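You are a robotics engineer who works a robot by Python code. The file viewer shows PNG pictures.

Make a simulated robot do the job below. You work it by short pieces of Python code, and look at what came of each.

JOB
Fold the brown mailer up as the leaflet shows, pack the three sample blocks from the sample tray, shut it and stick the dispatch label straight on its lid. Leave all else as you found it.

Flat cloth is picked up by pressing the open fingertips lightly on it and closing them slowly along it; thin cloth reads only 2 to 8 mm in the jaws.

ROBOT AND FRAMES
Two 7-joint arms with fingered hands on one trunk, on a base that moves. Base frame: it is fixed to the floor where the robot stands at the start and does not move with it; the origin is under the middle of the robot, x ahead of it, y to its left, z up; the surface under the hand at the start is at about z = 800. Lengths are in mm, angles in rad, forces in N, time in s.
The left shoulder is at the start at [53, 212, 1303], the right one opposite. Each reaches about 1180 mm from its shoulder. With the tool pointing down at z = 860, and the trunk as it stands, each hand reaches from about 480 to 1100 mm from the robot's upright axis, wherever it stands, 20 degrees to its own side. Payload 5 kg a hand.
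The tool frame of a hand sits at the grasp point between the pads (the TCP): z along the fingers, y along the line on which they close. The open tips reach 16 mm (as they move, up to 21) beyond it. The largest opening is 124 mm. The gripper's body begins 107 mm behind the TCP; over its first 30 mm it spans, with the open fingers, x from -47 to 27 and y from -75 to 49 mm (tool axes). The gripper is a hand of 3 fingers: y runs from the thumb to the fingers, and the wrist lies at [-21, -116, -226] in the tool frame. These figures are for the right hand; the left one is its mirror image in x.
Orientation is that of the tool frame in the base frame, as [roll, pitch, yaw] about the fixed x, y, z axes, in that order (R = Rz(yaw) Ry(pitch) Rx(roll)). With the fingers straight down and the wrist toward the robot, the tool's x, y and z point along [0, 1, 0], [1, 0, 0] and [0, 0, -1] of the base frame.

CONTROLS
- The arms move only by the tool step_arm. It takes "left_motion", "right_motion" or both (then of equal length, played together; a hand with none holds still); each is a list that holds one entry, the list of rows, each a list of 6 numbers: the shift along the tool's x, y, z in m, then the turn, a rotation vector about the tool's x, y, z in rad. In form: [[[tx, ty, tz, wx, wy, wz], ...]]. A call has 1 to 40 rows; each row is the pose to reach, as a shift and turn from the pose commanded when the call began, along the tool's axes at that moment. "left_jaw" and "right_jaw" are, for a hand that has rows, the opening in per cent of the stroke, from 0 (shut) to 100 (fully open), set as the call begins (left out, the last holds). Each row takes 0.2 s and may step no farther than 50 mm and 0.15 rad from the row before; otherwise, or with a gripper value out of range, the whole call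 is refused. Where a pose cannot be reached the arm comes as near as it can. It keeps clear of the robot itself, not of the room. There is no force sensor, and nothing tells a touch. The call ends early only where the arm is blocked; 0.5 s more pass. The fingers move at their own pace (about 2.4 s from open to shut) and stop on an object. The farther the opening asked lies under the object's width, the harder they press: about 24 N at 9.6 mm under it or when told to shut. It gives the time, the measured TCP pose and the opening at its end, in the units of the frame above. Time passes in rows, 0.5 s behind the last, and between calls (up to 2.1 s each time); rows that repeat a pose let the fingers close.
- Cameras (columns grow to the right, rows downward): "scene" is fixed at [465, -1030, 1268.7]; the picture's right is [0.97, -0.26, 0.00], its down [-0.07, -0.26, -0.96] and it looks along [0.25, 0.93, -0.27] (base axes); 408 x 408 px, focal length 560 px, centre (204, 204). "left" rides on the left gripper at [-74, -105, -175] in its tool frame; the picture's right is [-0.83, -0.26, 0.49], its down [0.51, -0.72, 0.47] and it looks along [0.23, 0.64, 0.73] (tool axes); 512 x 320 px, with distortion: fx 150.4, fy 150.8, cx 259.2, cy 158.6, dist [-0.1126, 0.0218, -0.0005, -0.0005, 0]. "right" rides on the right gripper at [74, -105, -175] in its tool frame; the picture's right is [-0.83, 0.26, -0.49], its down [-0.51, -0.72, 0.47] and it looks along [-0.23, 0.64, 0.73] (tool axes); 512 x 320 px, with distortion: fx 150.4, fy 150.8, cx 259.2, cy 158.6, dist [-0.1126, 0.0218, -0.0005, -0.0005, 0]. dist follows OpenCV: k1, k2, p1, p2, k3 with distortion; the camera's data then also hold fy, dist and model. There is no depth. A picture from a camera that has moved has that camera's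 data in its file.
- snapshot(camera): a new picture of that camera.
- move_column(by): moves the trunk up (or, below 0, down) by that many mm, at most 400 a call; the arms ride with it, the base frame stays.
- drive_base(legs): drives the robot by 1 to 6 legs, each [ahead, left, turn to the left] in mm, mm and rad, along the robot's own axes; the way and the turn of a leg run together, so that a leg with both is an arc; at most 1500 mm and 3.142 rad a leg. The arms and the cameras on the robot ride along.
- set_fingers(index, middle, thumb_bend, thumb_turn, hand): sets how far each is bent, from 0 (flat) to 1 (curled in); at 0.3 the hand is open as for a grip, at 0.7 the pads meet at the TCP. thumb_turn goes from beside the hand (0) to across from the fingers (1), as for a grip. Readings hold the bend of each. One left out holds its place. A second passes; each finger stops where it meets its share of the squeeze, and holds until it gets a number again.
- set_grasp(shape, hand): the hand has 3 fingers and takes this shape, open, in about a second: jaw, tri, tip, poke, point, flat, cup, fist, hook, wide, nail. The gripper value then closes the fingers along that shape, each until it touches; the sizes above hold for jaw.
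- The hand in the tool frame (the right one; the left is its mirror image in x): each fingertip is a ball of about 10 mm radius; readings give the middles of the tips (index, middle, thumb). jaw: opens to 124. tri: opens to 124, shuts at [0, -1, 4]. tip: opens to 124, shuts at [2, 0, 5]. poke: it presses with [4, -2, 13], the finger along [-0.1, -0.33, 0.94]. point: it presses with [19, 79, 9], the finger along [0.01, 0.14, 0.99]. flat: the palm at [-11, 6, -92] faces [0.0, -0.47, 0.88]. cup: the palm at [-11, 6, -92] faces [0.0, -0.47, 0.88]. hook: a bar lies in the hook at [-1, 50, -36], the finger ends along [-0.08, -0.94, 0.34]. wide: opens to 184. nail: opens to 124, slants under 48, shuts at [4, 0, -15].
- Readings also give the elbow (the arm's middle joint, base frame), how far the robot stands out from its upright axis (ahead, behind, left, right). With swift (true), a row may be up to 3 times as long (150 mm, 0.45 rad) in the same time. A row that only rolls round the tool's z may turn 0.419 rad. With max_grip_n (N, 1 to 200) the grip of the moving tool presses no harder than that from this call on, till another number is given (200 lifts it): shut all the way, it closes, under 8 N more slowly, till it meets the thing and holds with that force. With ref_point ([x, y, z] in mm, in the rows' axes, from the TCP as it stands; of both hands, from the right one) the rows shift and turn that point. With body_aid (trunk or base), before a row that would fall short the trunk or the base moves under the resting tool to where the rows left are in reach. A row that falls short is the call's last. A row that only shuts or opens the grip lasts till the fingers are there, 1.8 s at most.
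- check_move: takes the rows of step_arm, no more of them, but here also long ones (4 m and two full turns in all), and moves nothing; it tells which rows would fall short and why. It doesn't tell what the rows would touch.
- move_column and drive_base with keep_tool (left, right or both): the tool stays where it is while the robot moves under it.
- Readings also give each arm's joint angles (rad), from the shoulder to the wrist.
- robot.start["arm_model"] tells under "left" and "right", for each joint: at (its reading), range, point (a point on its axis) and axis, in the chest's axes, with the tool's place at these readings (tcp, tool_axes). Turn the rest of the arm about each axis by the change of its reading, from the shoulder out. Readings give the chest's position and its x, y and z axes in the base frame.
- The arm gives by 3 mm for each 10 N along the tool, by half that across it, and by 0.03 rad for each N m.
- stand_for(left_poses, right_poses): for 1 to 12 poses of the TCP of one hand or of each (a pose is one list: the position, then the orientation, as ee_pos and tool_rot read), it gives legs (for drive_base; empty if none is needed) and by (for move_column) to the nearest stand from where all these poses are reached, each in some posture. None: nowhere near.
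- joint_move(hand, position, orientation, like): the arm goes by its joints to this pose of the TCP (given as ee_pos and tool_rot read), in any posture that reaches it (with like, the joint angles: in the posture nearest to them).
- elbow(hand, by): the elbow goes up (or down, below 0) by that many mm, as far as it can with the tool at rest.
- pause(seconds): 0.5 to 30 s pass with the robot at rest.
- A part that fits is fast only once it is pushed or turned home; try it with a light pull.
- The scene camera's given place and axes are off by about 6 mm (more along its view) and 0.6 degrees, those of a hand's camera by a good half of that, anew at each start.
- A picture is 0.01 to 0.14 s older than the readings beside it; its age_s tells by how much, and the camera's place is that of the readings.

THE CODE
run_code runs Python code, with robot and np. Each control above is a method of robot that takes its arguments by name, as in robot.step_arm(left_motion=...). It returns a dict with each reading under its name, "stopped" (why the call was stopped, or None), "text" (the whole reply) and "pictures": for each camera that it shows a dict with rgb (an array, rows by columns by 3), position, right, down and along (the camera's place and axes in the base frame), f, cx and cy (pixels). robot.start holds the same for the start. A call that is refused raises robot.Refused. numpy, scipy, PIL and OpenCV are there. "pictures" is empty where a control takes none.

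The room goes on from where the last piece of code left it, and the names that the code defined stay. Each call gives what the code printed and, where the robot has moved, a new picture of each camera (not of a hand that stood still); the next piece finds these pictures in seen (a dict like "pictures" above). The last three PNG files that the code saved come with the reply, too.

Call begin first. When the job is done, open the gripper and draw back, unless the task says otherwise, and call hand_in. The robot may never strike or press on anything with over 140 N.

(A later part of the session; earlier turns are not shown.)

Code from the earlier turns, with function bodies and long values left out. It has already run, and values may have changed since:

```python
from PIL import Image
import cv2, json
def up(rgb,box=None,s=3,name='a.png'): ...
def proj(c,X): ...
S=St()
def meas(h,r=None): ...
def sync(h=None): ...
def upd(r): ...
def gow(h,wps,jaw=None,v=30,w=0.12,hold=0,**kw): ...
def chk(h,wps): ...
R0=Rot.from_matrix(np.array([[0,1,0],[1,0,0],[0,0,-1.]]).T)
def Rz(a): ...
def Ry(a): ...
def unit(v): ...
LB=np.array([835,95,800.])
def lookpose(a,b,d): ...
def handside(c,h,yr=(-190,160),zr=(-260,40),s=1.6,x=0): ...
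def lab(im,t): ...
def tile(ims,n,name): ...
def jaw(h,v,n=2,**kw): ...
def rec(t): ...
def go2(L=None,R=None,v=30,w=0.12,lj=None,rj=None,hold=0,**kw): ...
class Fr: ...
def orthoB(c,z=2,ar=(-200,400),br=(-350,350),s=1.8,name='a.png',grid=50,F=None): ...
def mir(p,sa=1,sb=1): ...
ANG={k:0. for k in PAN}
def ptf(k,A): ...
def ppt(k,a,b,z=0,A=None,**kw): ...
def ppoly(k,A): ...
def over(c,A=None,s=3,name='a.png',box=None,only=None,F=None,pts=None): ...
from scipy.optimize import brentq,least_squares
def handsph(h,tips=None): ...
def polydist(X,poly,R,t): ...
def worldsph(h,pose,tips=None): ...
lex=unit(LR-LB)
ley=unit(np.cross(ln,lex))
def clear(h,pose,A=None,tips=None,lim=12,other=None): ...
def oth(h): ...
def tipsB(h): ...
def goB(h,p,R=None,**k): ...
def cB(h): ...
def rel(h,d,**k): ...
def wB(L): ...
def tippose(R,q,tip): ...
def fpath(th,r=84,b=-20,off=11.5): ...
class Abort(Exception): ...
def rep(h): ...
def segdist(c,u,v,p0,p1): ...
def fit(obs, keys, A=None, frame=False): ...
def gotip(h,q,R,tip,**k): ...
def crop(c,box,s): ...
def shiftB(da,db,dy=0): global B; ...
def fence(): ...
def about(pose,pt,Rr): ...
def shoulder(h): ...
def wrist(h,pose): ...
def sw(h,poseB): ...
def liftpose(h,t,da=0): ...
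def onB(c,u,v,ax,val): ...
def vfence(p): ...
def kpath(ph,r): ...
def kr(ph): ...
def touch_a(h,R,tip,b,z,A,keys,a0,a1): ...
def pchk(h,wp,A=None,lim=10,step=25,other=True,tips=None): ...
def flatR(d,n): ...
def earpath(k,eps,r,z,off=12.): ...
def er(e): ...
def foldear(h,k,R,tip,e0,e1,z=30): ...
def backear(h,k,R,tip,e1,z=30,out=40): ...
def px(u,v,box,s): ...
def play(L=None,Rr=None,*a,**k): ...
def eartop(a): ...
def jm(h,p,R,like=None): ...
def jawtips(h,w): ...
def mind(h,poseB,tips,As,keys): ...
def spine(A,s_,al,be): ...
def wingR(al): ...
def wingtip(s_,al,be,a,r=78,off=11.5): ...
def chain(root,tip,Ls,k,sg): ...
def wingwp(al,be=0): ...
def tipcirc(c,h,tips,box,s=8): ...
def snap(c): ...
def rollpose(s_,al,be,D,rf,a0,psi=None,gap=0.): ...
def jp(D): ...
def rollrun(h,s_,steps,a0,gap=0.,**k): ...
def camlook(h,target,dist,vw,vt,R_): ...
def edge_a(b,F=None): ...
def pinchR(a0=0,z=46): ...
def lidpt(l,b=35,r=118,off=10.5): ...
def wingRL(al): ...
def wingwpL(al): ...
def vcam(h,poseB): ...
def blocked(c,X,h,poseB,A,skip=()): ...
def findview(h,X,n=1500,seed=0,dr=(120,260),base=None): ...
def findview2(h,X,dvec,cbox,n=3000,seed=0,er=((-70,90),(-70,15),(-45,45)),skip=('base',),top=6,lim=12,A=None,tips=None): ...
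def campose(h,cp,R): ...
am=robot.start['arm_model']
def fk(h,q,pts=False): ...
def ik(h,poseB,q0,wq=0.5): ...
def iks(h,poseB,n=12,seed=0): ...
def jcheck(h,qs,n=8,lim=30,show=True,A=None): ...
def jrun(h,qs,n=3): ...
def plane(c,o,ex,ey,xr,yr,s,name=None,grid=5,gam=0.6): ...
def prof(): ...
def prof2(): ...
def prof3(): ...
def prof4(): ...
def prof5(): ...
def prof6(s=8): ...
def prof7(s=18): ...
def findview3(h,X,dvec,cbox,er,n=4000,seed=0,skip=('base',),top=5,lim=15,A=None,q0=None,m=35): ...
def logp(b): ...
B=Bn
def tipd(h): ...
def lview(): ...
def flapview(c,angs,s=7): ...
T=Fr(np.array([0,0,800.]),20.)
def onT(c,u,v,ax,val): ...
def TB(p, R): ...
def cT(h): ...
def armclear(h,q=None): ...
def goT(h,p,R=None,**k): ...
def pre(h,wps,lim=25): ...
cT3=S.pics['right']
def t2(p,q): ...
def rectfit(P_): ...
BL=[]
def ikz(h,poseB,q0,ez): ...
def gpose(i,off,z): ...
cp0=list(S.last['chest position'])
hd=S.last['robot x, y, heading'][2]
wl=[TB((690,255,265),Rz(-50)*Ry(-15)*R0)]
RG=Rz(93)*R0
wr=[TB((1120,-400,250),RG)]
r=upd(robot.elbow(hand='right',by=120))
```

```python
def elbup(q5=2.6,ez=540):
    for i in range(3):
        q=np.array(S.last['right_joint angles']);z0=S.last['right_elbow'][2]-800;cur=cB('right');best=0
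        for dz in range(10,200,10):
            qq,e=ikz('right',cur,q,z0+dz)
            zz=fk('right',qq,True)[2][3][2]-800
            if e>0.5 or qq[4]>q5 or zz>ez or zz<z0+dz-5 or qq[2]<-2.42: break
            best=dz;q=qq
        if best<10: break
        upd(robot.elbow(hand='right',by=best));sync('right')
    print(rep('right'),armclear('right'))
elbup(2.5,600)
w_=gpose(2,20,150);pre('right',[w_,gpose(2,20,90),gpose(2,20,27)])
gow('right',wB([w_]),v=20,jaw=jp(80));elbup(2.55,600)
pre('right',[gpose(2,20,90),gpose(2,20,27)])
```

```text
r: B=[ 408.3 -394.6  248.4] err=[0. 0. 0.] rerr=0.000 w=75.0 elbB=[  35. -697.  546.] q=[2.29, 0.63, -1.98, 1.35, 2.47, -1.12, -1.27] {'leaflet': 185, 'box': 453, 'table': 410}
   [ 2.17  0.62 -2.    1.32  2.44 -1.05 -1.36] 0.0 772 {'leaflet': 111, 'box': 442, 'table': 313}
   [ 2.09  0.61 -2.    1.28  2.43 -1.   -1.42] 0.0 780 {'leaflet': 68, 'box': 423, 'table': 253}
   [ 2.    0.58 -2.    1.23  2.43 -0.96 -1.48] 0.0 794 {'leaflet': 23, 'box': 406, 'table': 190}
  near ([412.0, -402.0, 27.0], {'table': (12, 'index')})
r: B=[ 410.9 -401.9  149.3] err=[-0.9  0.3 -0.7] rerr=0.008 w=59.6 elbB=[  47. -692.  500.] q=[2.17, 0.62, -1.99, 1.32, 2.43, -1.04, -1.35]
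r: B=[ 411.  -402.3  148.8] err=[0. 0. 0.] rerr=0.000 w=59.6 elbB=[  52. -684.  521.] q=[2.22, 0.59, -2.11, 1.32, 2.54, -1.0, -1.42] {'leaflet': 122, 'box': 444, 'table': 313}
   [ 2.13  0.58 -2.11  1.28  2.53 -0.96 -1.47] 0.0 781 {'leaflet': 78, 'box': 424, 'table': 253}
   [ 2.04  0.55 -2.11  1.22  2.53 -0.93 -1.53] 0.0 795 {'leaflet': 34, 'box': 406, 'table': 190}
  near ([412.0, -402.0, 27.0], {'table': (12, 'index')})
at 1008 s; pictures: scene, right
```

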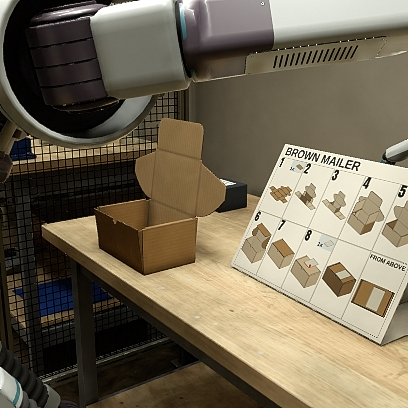

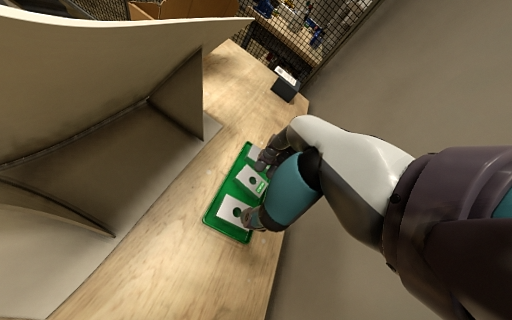

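```python
elbup(2.72,600)
goB('right',*gpose(2,20,70),v=12);print(armclear('right'))
snap('right');snap('left');c=S.pics['right']
def orthoT(c,z,ur,vr,s,grid=10):
    global B
    B0=B;B=T
    try: im=plane(c,(0,0,z),(0,-1,0),(1,0,0),(-vr[1],-vr[0]),ur,s,grid=grid,gam=0.9)
    finally: B=B0
    return im
tile([orthoT(c,28.5,(1080,1210),(-460,-270),6)],1,'a.png');up(S.pics['left']['rgb'],(220,0,380,150),6,'b.png')
```

```text
r: B=[ 411.6 -402.6  150.5] err=[0. 0. 0.] rerr=0.000 w=59.6 elbB=[  56. -670.  552.] q=[2.31, 0.55, -2.27, 1.32, 2.7, -0.96, -1.51] {'leaflet': 132, 'box': 445, 'table': 313}
r: B=[ 412.  -400.8   70.3] err=[0.2 1.4 0.3] rerr=0.008 w=59.6 elbB=[  64. -678.  468.] q=[2.1, 0.58, -2.07, 1.26, 2.5, -0.97, -1.47]
{'leaflet': 60, 'box': 417, 'table': 233}
at 1011 s; pictures: scene, right, a.png, b.png
```

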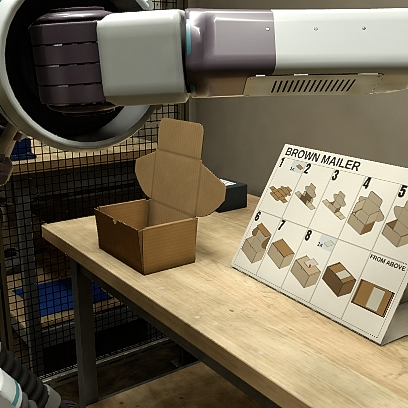

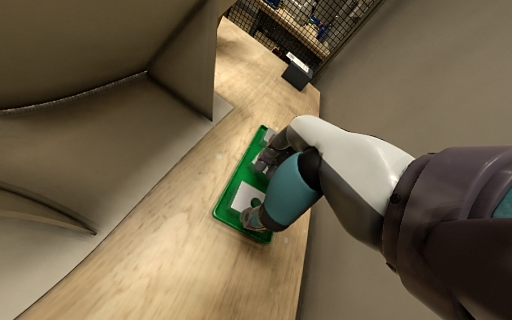

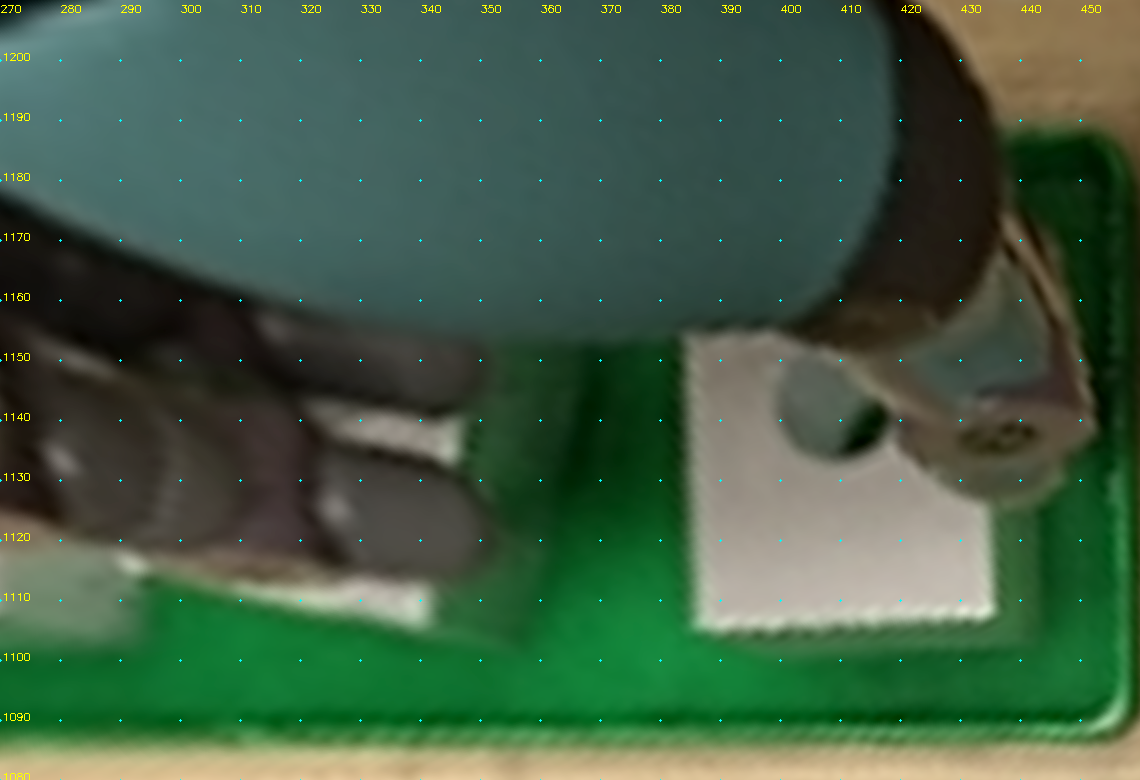

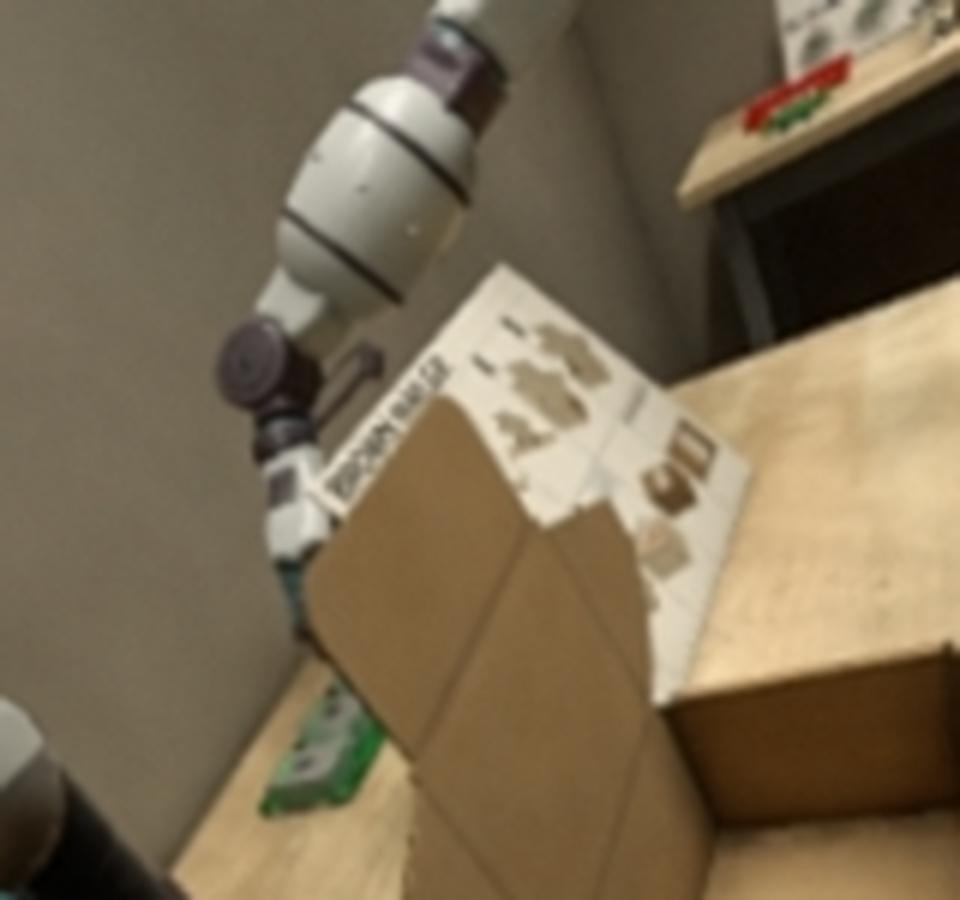

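```python
c=S.pics['left'];J=fk('right',S.last['right_joint angles'],True)[2]
im=crop(c,(220,0,380,150),6).copy();ax=unit(J[4]-J[5]);print(np.linalg.norm(J[4]-J[5]),np.linalg.norm(J[3]-J[5]))
def dot(X,col):
    u=(proj(c,X)-[220,0])*6
    if np.isfinite(u).all(): cv2.circle(im,(int(u[0]),int(u[1])),2,col,-1)
for s_ in range(0,300,20):
    X=J[5]+ax*s_;n=unit(np.cross(ax,X-np.array(c['position'])))
    dot(X,(255,0,0))
    for r_,col in [(62,(0,255,255)),(80,(255,0,255))]: dot(X+n*r_,col);dot(X-n*r_,col)
for t in np.linspace(0,425,18): dot(LB+lex*t+ley*303,(0,255,0))
Image.fromarray(im).save('a.png')
```

```text
300.232229891975 443.0257897093875
at 1011 s; pictures: a.png
```

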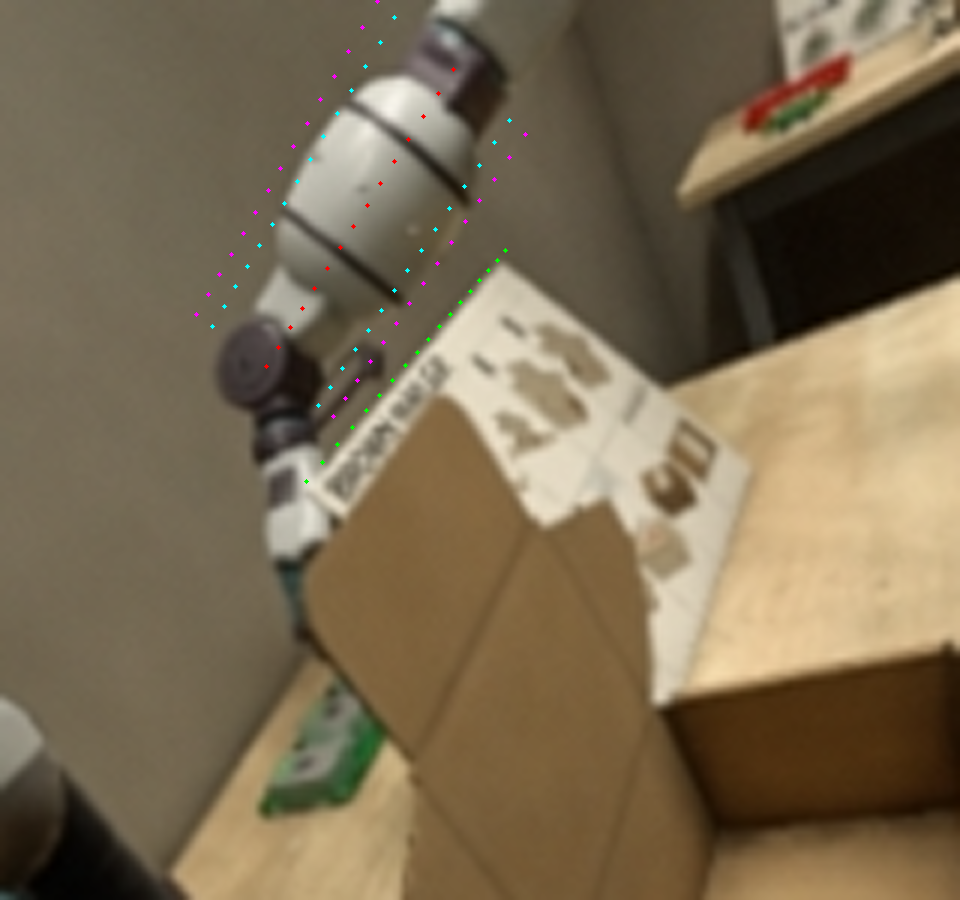

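```python
def errT(h): return T.R.inv().apply(meas(h)[0]-S.cmd[h][0])
def tipsT(h): p,R=meas(h);return T.i(R.apply(np.array(S.last[h+'_fingertips']))+p)
RG=Rz(93.6)*R0
goT('right',(1137,-433,50),RG,v=8,quiet=True);print(tipsT('right').round(1).tolist(),armclear('right'))
for z in np.arange(45,32,-1.5):
    goT('right',(1137,-433,z),RG,v=1.5,quiet=True);e=errT('right');print(z,e.round(1),tipsT('right')[:,2].round(1))
    if e[2]>2.2: break
goT('right',(1137,-433,50),RG,v=8,quiet=True)
```

```text
[[1127.3, -394.5, 46.4], [1151.8, -391.7, 46.2], [1140.9, -473.8, 48.2]] {'leaflet': 41, 'box': 424, 'table': 215}
45.0 [ 0.8  1.3 -0.4] [39.7 39.5 41.5]
43.5 [0.8 1.3 1. ] [39.6 39.4 41.4]
42.0 [0.7 1.5 2.3] [39.4 38.9 41.1]
at 1015 s; pictures: scene, right
```

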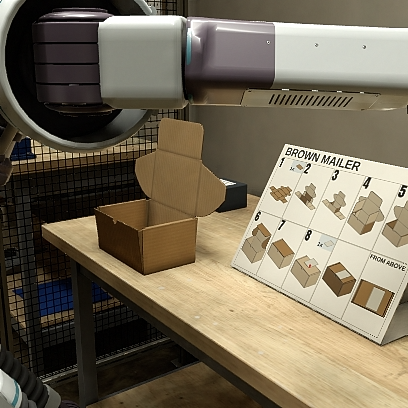

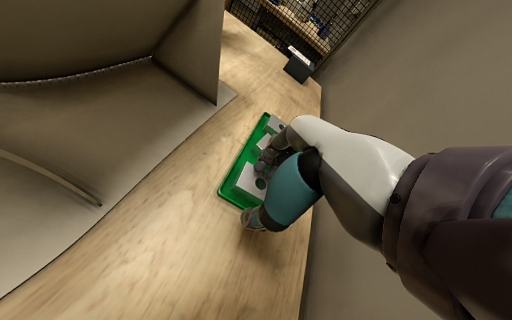

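```python
def down(h,poseT,z0,z1,step=2.5,lim=2.5):
    p,R=poseT
    for z in list(np.arange(z0,z1,-step))+[z1]:
        goT(h,(p[0],p[1],z),R,v=step,quiet=True);e=errT(h)
        if e[2]>lim: print('touch at',z,e.round(1),tipsT(h).round(1).tolist());return False
    print('down',z1,e.round(1),tipsT(h).round(1).tolist());return True
R2=Rz(90-11.7)*R0;g2=np.array([1146,-323,0.])
goT('right',(*g2[:2],52),R2,v=12,jaw=jp(77),hold=2);print(armclear('right'),tipd('right'))
snap('right');c=S.pics['right']
im=crop(c,(200,130,300,250),8).copy()
for X in tipsT('right'):
    u=(proj(c,T.p(X))-[200,130])*8;cv2.circle(im,(int(u[0]),int(u[1])),4,(255,0,255),-1)
    u=(proj(c,T.p([X[0],X[1],27.5]))-[200,130])*8;cv2.circle(im,(int(u[0]),int(u[1])),4,(0,255,255),-1)
Image.fromarray(im).save('a.png');tile([orthoT(c,27.5,(1085,1190),(-400,-230),6)],1,'b.png');print(tipsT('right').round(1).tolist())
```

```text
r: B=[ 433.6 -317.6   51.6] err=[-1.6  0.8 -0.4] rerr=0.007 w=56.8 elbB=[  81. -651.  450.] q=[2.05, 0.51, -2.01, 1.32, 2.32, -0.74, -1.06]
{'leaflet': 41, 'box': 357, 'table': 213} 76.9
[[1143.8, -283.8, 46.8], [1167.7, -288.4, 46.7], [1136.6, -360.7, 48.0]]
at 1017 s; pictures: scene, right, a.png, b.png
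```

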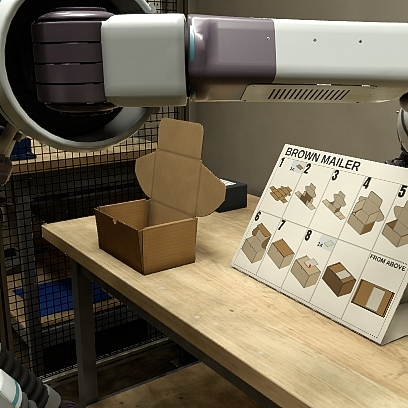

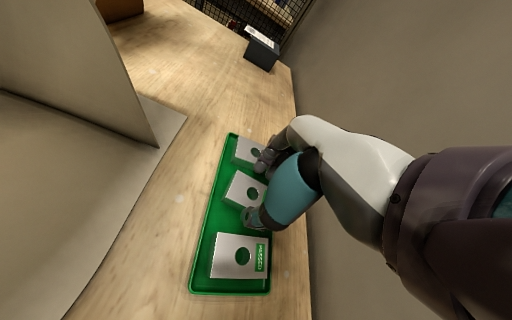

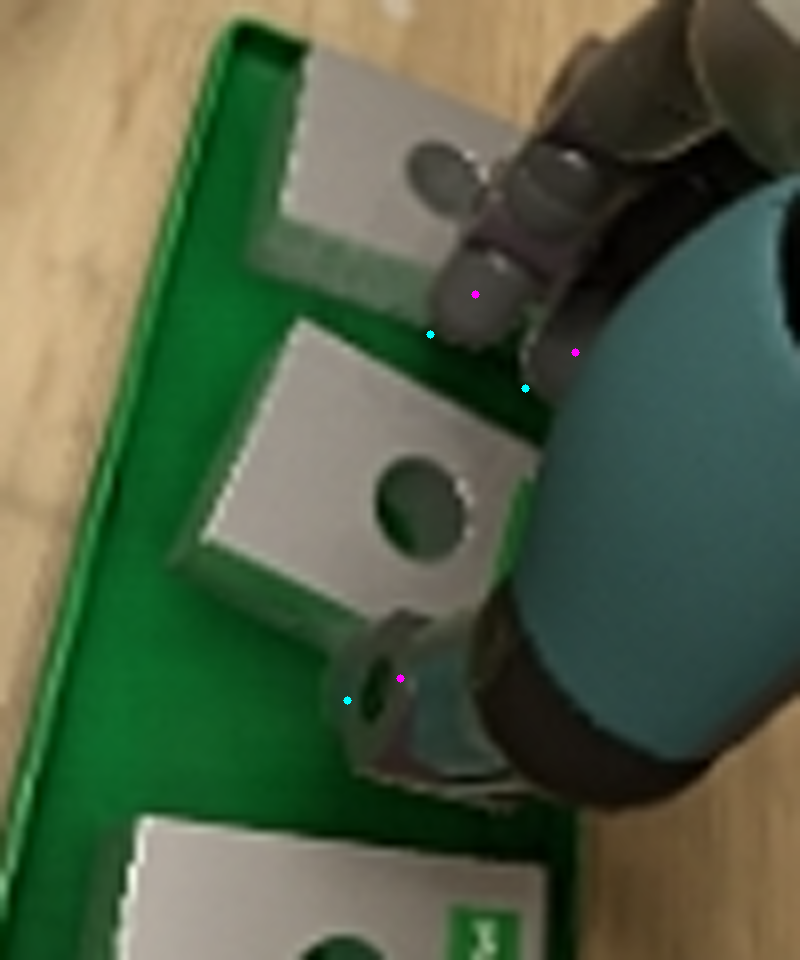

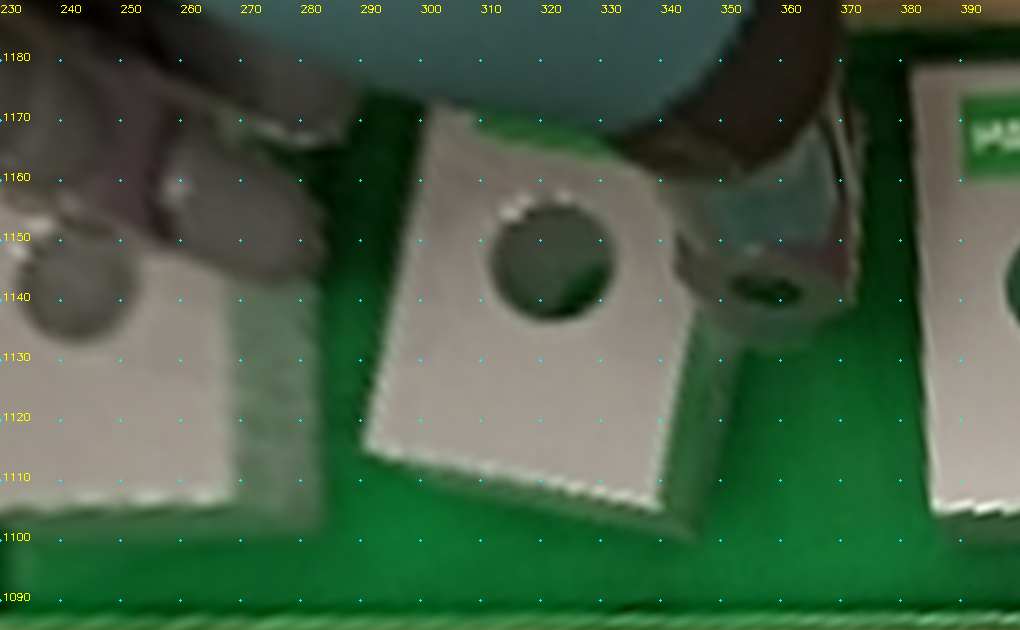

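```python
ok=down('right',(g2,R2),44,23,3);print(armclear('right'))
if ok:
    jaw('right',0,6,max_grip_n=200);print(tipd('right'),S.last['right_grip_width'],tipsT('right').round(1).tolist())
    goT('right',(*g2[:2],50),R2,v=5);print(tipd('right'),errT('right'))
    snap('right');up(S.pics['right']['rgb'],(180,110,330,270),6,'a.png')
```

```text
down 23 [0.7 1.  0.4] [[1146.2, -283.6, 18.7], [1169.3, -288.8, 18.2], [1138.8, -360.5, 19.6]]
{'leaflet': 22, 'box': 351, 'table': 185}
63.4 43.9 [[1144.6, -288.8, 18.8], [1169.3, -295.1, 18.6], [1140.6, -353.3, 19.5]]
r: B=[ 436.1 -317.6   49.3] err=[ 0.9  0.8 -0.7] rerr=0.008 w=42.8 elbB=[  82. -650.  452.] q=[2.04, 0.51, -2.02, 1.31, 2.34, -0.73, -1.08]
64.4 [ 0.87166706  0.8167613  -0.7       ]
at 1026 s; pictures: scene, right, a.png
```

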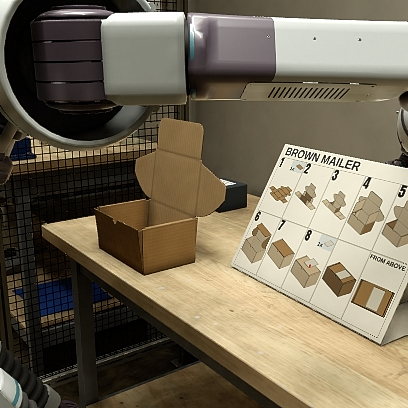

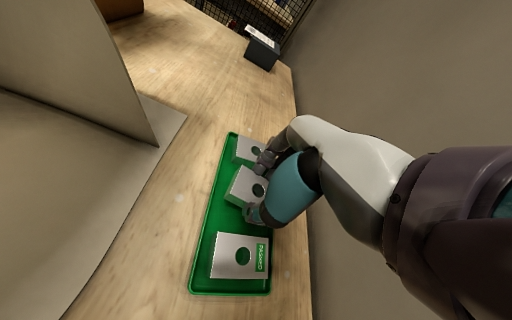

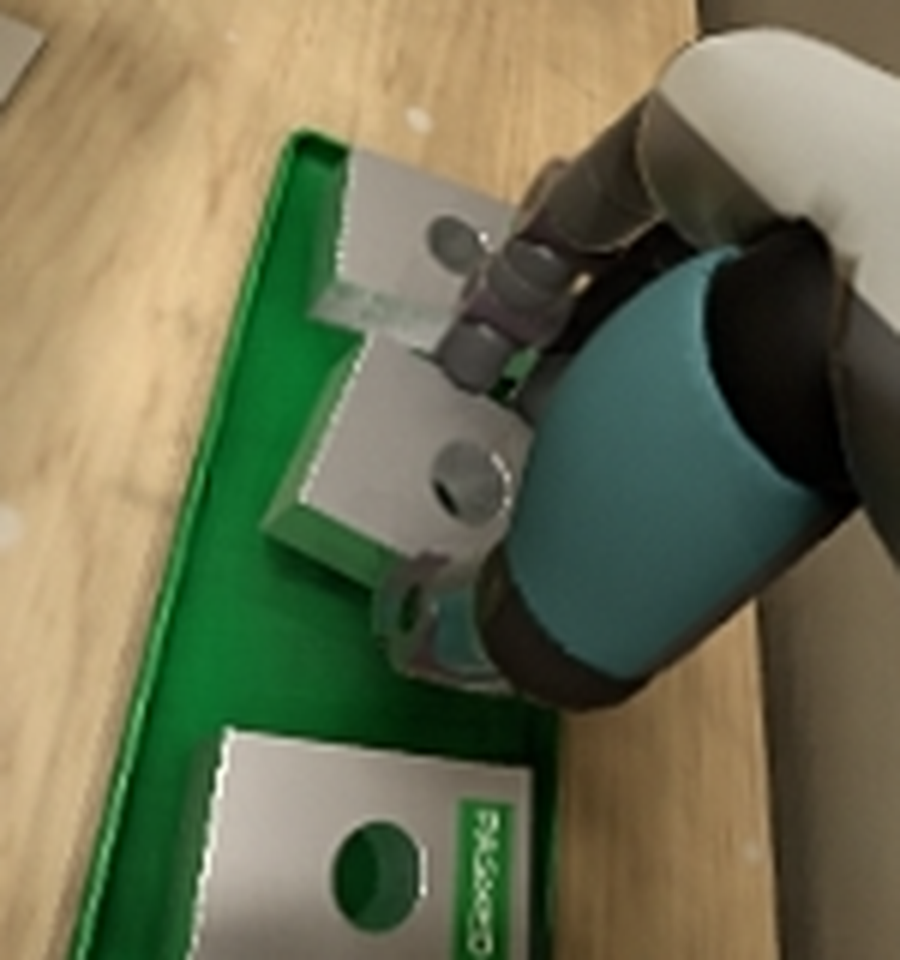

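```python
def inhand(c,ztool=-4.5,s=6):
    p,R=meas('right');o=B.i(p+R.apply([0,0,ztool]));Rb=B.R.inv()*R
    return plane(c,o,Rb.apply([0,-1,0]),Rb.apply([-1,0,0]),(-50,50),(-70,30),s,grid=10,gam=0.9)
i0=inhand(S.pics['right'])
RB=Rz(90)*R0
wp=[TB((1146,-323,200),R2),TB((1100,-330,335),R2),TB((850,-330,340),Rz(85)*R0),TB((690,-250,290),Rz(90)*R0),([0,-32,170],RB)]
pre('right',wp);t=chk('right',wB(wp));print(t)
if 'every row' in t:
    gow('right',wB(wp),v=22);print(tipd('right'))
    snap('right');snap('left');snap('scene')
    i1=over(S.pics['right'],ANG,5,None,box=(170,90,340,260),only=['sr','pr','il','f','k']);i2=over(S.pics['left'],ANG,5,None,box=(250,60,420,230),only=['sl','sr','ir','f','k','lid'])
    tile([i1,i2],2,'a.png');tile([i0,inhand(S.pics['right'])],2,'b.png')
```

```text
[ 2.25  0.55 -2.    1.4   2.36 -0.85 -0.95] 0.0 751 {'leaflet': 154, 'box': 416, 'table': 363}
   [ 2.44  0.63 -1.98  1.53  2.38 -0.95 -0.83] 0.0 712 {'leaflet': 254, 'box': 452, 'table': 433}
   [ 2.65  0.94 -2.04  2.2   2.24 -0.84 -0.58] 0.0 481 {'leaflet': 252, 'box': 372, 'table': 433}
   [ 2.43  0.85 -1.82  2.46  2.02 -0.81 -0.23] 29.3 328 {'leaflet': 260, 'box': 273, 'table': 433}
   [ 2.06  0.33 -1.76  2.35  1.21 -0.81  0.44] 0.0 423 {'leaflet': 153, 'box': 79, 'table': 333}
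right hand would fall short: row 6, 7 (row 6: joint 4 at its end (1 is at the shoulder); short by 33.0 mm and 0.017 rad; another posture of the arm reaches the last pose; with body_aid the robot looks for a place from which the rows are in reach)
right fingertips at the last pose, as now bent (base frame): [[655.0, 215.0, 966.0], [678.0, 224.0, 966.0], [688.0, 158.0, 967.0]]
at 1026 s; pictures: scene
```

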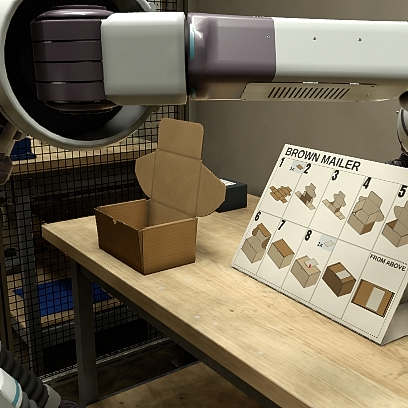

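```python
def carry(startT,endB):
    p,R=startT
    return [TB((p[0],p[1],200),R),TB((1100,-330,335),R),TB((880,-320,350),Rz(85)*R0),TB((780,-170,365),Rz(88)*R0),TB((715,-60,340),Rz(90)*R0),(np.array(endB,float),RB)]
wp=carry((g2,R2),(0,-30,170))
pre('right',wp);t=chk('right',wB(wp));print(t)
def boxviews():
    snap('right');snap('left');snap('scene')
    i1=over(S.pics['right'],ANG,5,None,box=(170,90,340,260),only=['sr','pr','il','f','k']);i2=over(S.pics['left'],ANG,5,None,box=(250,60,420,230),only=['sl','sr','ir','f','k','lid'])
    tile([i1,i2],2,'a.png')
if 'every row' in t:
    gow('right',wB(wp),v=22);print(tipd('right'));boxviews();tile([i0,inhand(S.pics['right'])],2,'b.png')
```

```text
[ 2.25  0.55 -2.    1.4   2.36 -0.85 -0.95] 0.0 751 {'leaflet': 154, 'box': 416, 'table': 363}
   [ 2.44  0.63 -1.98  1.53  2.38 -0.95 -0.83] 0.0 712 {'leaflet': 254, 'box': 452, 'table': 433}
   [ 2.64  0.88 -2.03  2.12  2.28 -0.85 -0.61] 0.0 512 {'leaflet': 254, 'box': 375, 'table': 433}
   [ 2.77  0.6  -2.    2.29  2.24 -0.59 -0.28] 0.0 447 {'leaflet': 301, 'box': 277, 'table': 433}
   [ 2.89  0.27 -2.03  2.31  2.22 -0.31 -0.05] 0.0 436 {'leaflet': 315, 'box': 217, 'table': 433}
   [ 2.32  0.25 -1.97  2.34  1.18 -0.56  0.6 ] 0.0 425 {'leaflet': 203, 'box': 78, 'table': 333}
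every row is in reach
right fingertips at the last pose, as now bent (base frame): [[654.0, 217.0, 966.0], [677.0, 226.0, 966.0], [687.0, 160.0, 967.0]]
r: B=[ -0.7 -32.1 171.9] err=[-0.7 -2.1  1.9] rerr=0.008 w=42.5 elbB=[ 107. -514.  627.] q=[2.42, 0.21, -2.06, 2.34, 1.14, -0.43, 0.68]
65.1
at 1038 s; pictures: scene, right, a.png, b.png
```

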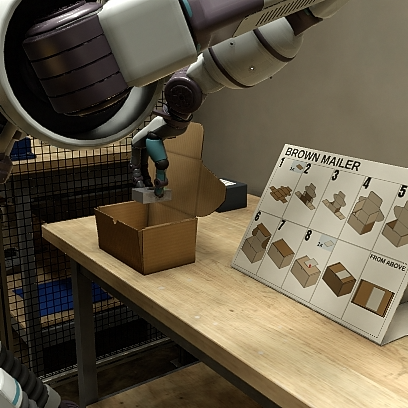

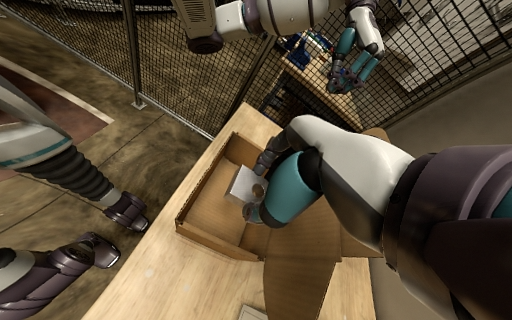

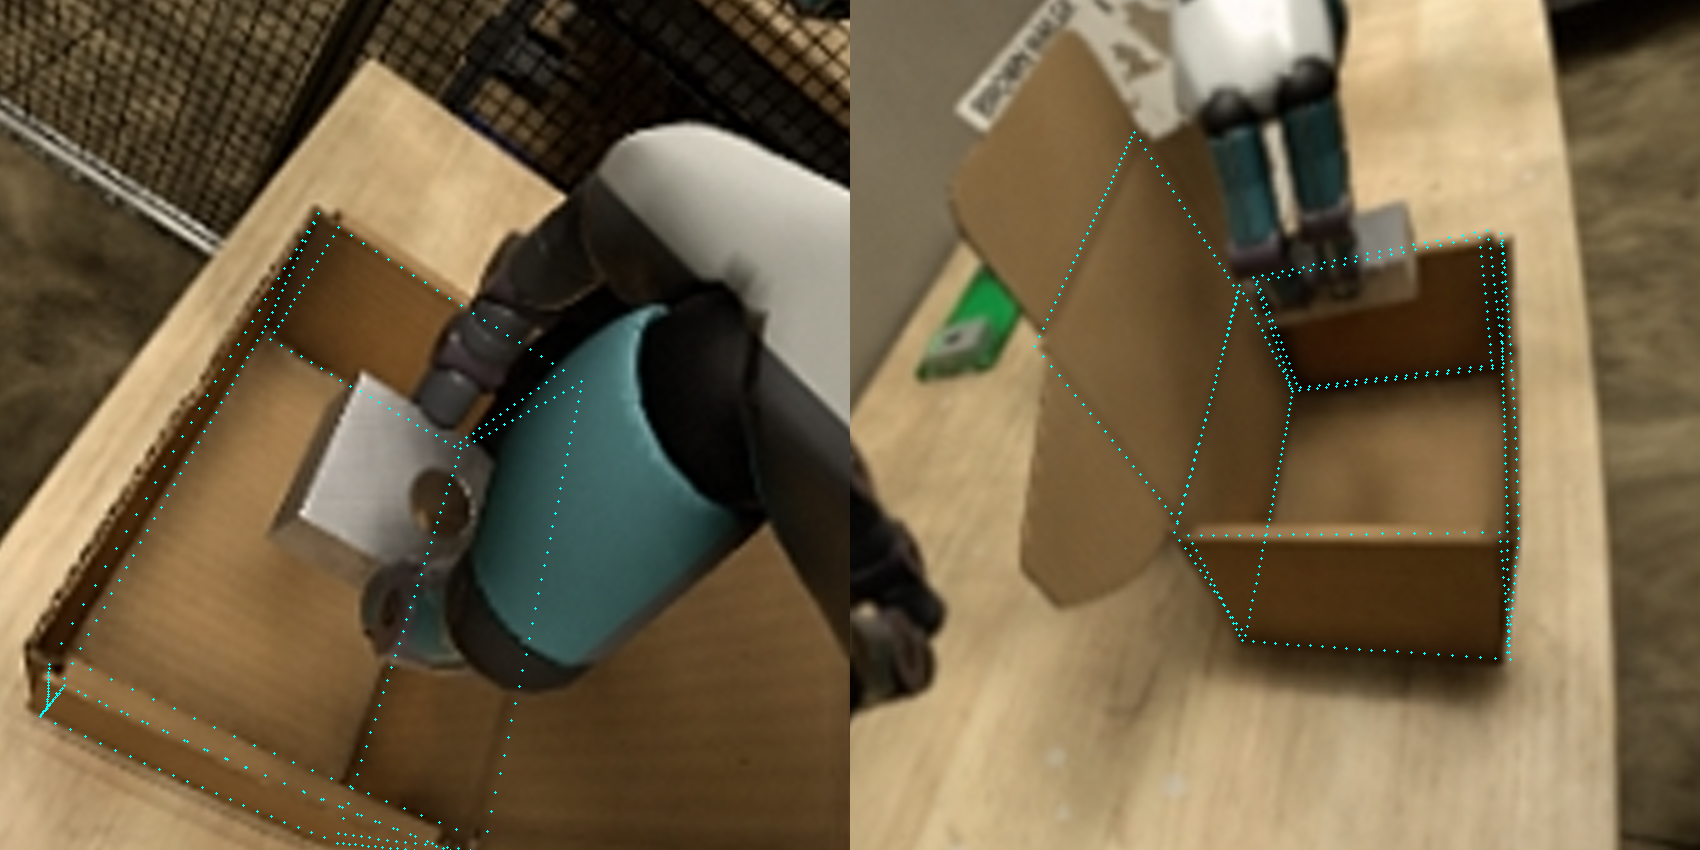

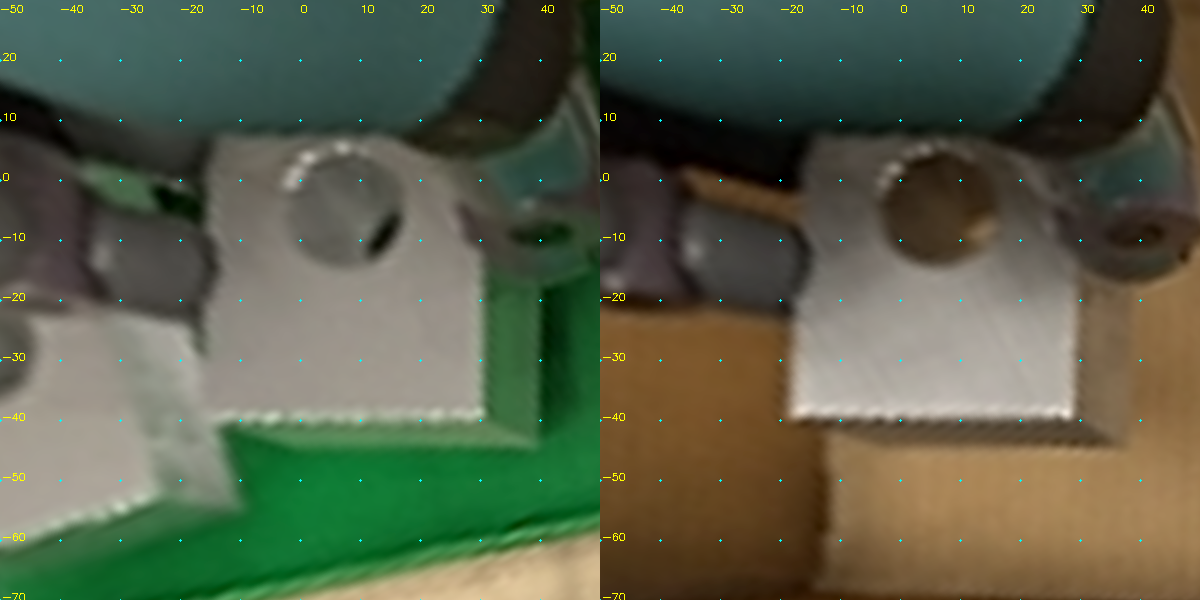

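```python
p,R=meas('right')
def boxdots(c,bx,s,ztop):
    im=crop(c,bx,s).copy()
    for X in S.last['right_fingertips']:
        u=(proj(c,p+R.apply(X))-bx[:2])*s;cv2.circle(im,(int(u[0]),int(u[1])),3,(255,0,255),-1)
    for x in(-37,37):
        for y in(-24.5,24.5):
            for z in(ztop,ztop+25):
                u=(proj(c,p+R.apply([x,y,z]))-bx[:2])*s;cv2.circle(im,(int(u[0]),int(u[1])),2,(0,255,255),-1)
    return im
tile([boxdots(S.pics['scene'],(125,160,185,220),10,-4.5),boxdots(S.pics['left'],(315,80,375,140),10,-4.5),boxdots(S.pics['right'],(215,155,275,215),10,-4.5)],3,'a.png')
print(S.last['right_fingertips'],S.last['right_bend'])
```

```text
[[8.6, 31.2, 4.3], [-15.4, 32.0, 5.5], [1.1, -33.5, 3.8]] [0.56, 0.56, 0.57, 1.0]
at 1038 s; pictures: a.png
```

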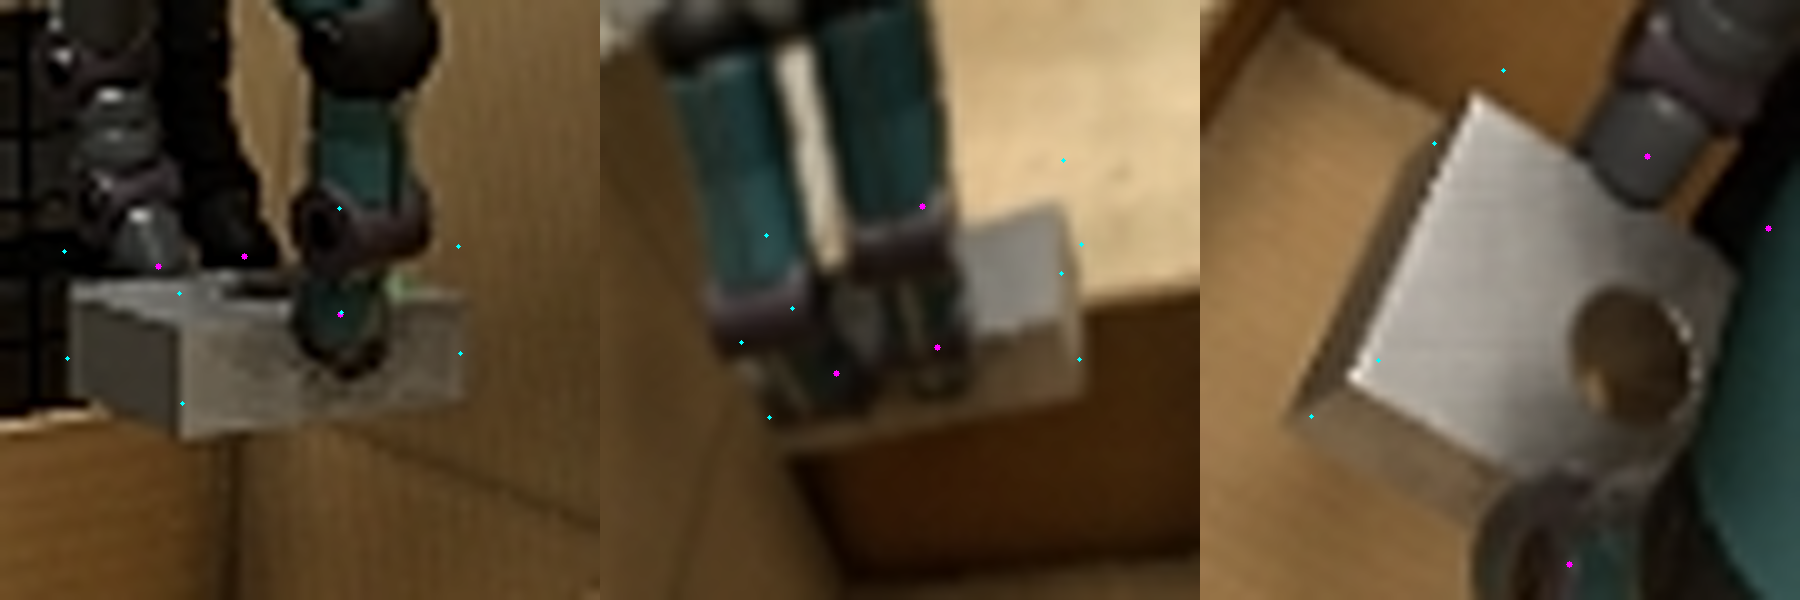

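```python
def downB(h,p,R,z0,z1,step=2,lim=1.8):
    e0=None
    for z in list(np.arange(z0,z1,-step))+[z1]:
        goB(h,(p[0],p[1],z),R,v=step,quiet=True);e=B.R.inv().apply(meas(h)[0]-S.cmd[h][0]);print(z,e.round(1),end=' | ')
        if e0 is None: e0=e[2]
        if e[2]-min(e0,1)>lim: print('touch');return z
    return None
print(clear('right',B.pose(np.array([22,-29,35.]),RB),lim=25))
gow('right',wB([([22,-29,140],RB),([22,-29,48],RB)]),v=12);print(armclear('right'))
zt=downB('right',(22,-29),RB,44,24)
snap('right');tile([inhand(S.pics['right'],7)],1,'b.png');boxviews()
```

```text
{'base': (18, 'middle'), 'k': (20, 'middle'), 'fr': (19, 'thumb'), 'kr': (6, 'thumb'), 'lid': (18, 'wrist'), 'dr': (13, 'wrist'), 't': (21, 'wrist'), 'sr': (9, 'thumb'), 'pr': (4, 'thumb'), 'ir': (2, 'thumb'), 'table': (20, 'middle')}
r: B=[ 20.3 -32.3  48.8] err=[-1.7 -3.3  0.8] rerr=0.010 w=42.5 elbB=[ 137. -527.  481.] q=[2.12, 0.22, -2.12, 2.22, 0.91, -0.51, 0.62]
{'leaflet': 111, 'box': 18, 'table': 209}
44 [-1.3 -0.3  1.5] | 42 [-1.6 -1.2  1.1] | 40 [-0.4 -2.7  0.2] | 38 [-2.8 -1.7  2.8] | 36 [-3.2 -2.3 -0.3] | 34 [-2.  -1.2  1.6] | 32 [-2.1 -2.3 -0.2] | 30 [-2.1 -2.7  1.8] | 28 [-2.4 -2.   3.6] | touch
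at 1045 s; pictures: scene, right, b.png, a.png
```

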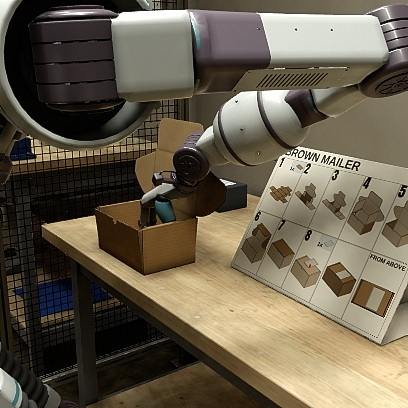

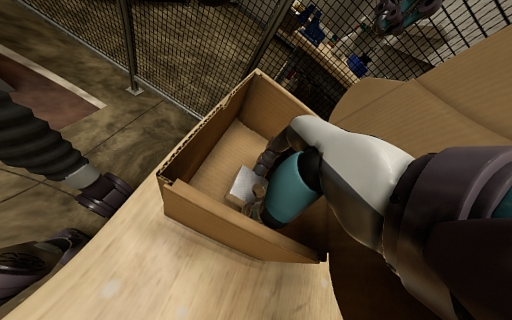

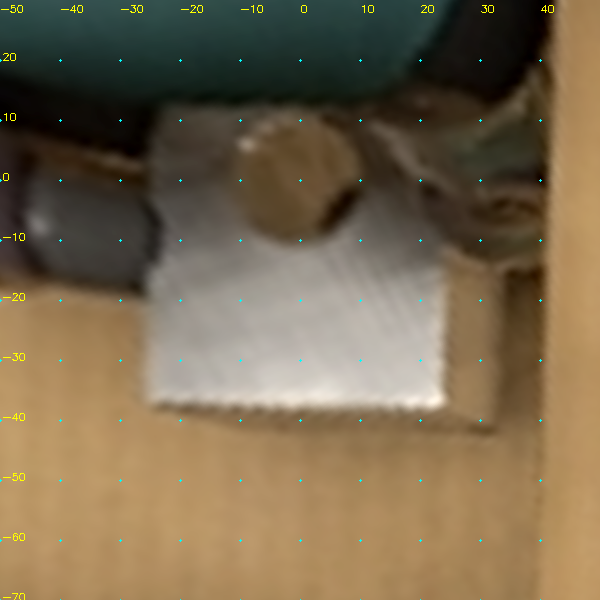

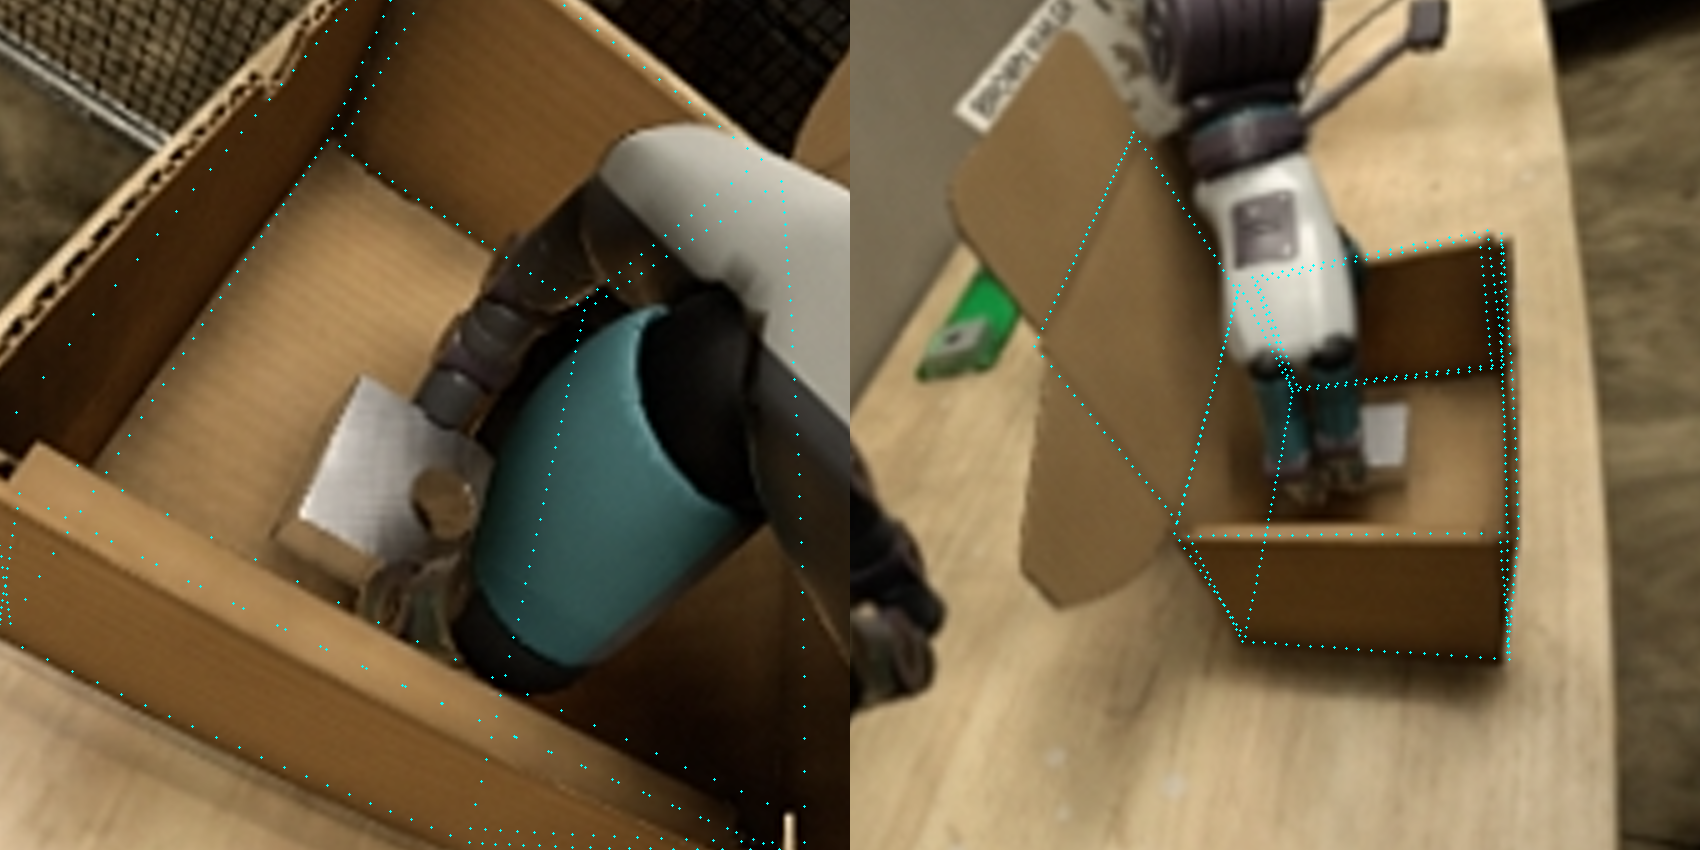

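```python
goB('right',(22,-29,31),RB,quiet=True);jaw('right',jp(76),4)
goB('right',(18,-25,70),RB,v=8,quiet=True)
upd(robot.elbow(hand='right',by=-150));sync('right');print(rep('right'),armclear('right'))
goB('right',(20,24,66),RB,v=12,jaw=0,hold=5,quiet=True)
goB('right',(20,24,28),RB,v=6);print(armclear('right'))
def floor(z=27.5,s=5,name=None,cam='right'):
    snap(cam);return plane(S.pics[cam],(0,0,z),(0,-1,0),(1,0,0),(-110,110),(-75,75),s,name,grid=10,gam=0.8)
i0=floor()
goB('right',(20,2,28),RB,v=3);i1=floor();tile([i0,i1],1,'a.png')
```

```text
r: B=[ 16.2 -26.1  71.6] err=[0. 0. 0.] rerr=0.000 w=56.3 elbB=[ 115. -574.  366.] q=[1.85, 0.34, -1.82, 2.24, 1.05, -0.81, 0.33] {'leaflet': 81, 'box': 23, 'table': 233}
r: B=[18.5 24.8 27.1] err=[-1.5  0.8 -0.9] rerr=0.006 w=0.1 elbB=[ 124. -522.  328.] q=[1.76, 0.22, -1.84, 2.12, 0.96, -0.82, 0.36]
{'leaflet': 60, 'box': -2, 'table': 190}
r: B=[19.7  2.4 29. ] err=[-0.3  0.4  1. ] rerr=0.006 w=0.1 elbB=[ 115. -544.  331.] q=[1.77, 0.27, -1.85, 2.16, 0.96, -0.81, 0.35]
at 1058 s; pictures: scene, right, a.png
```

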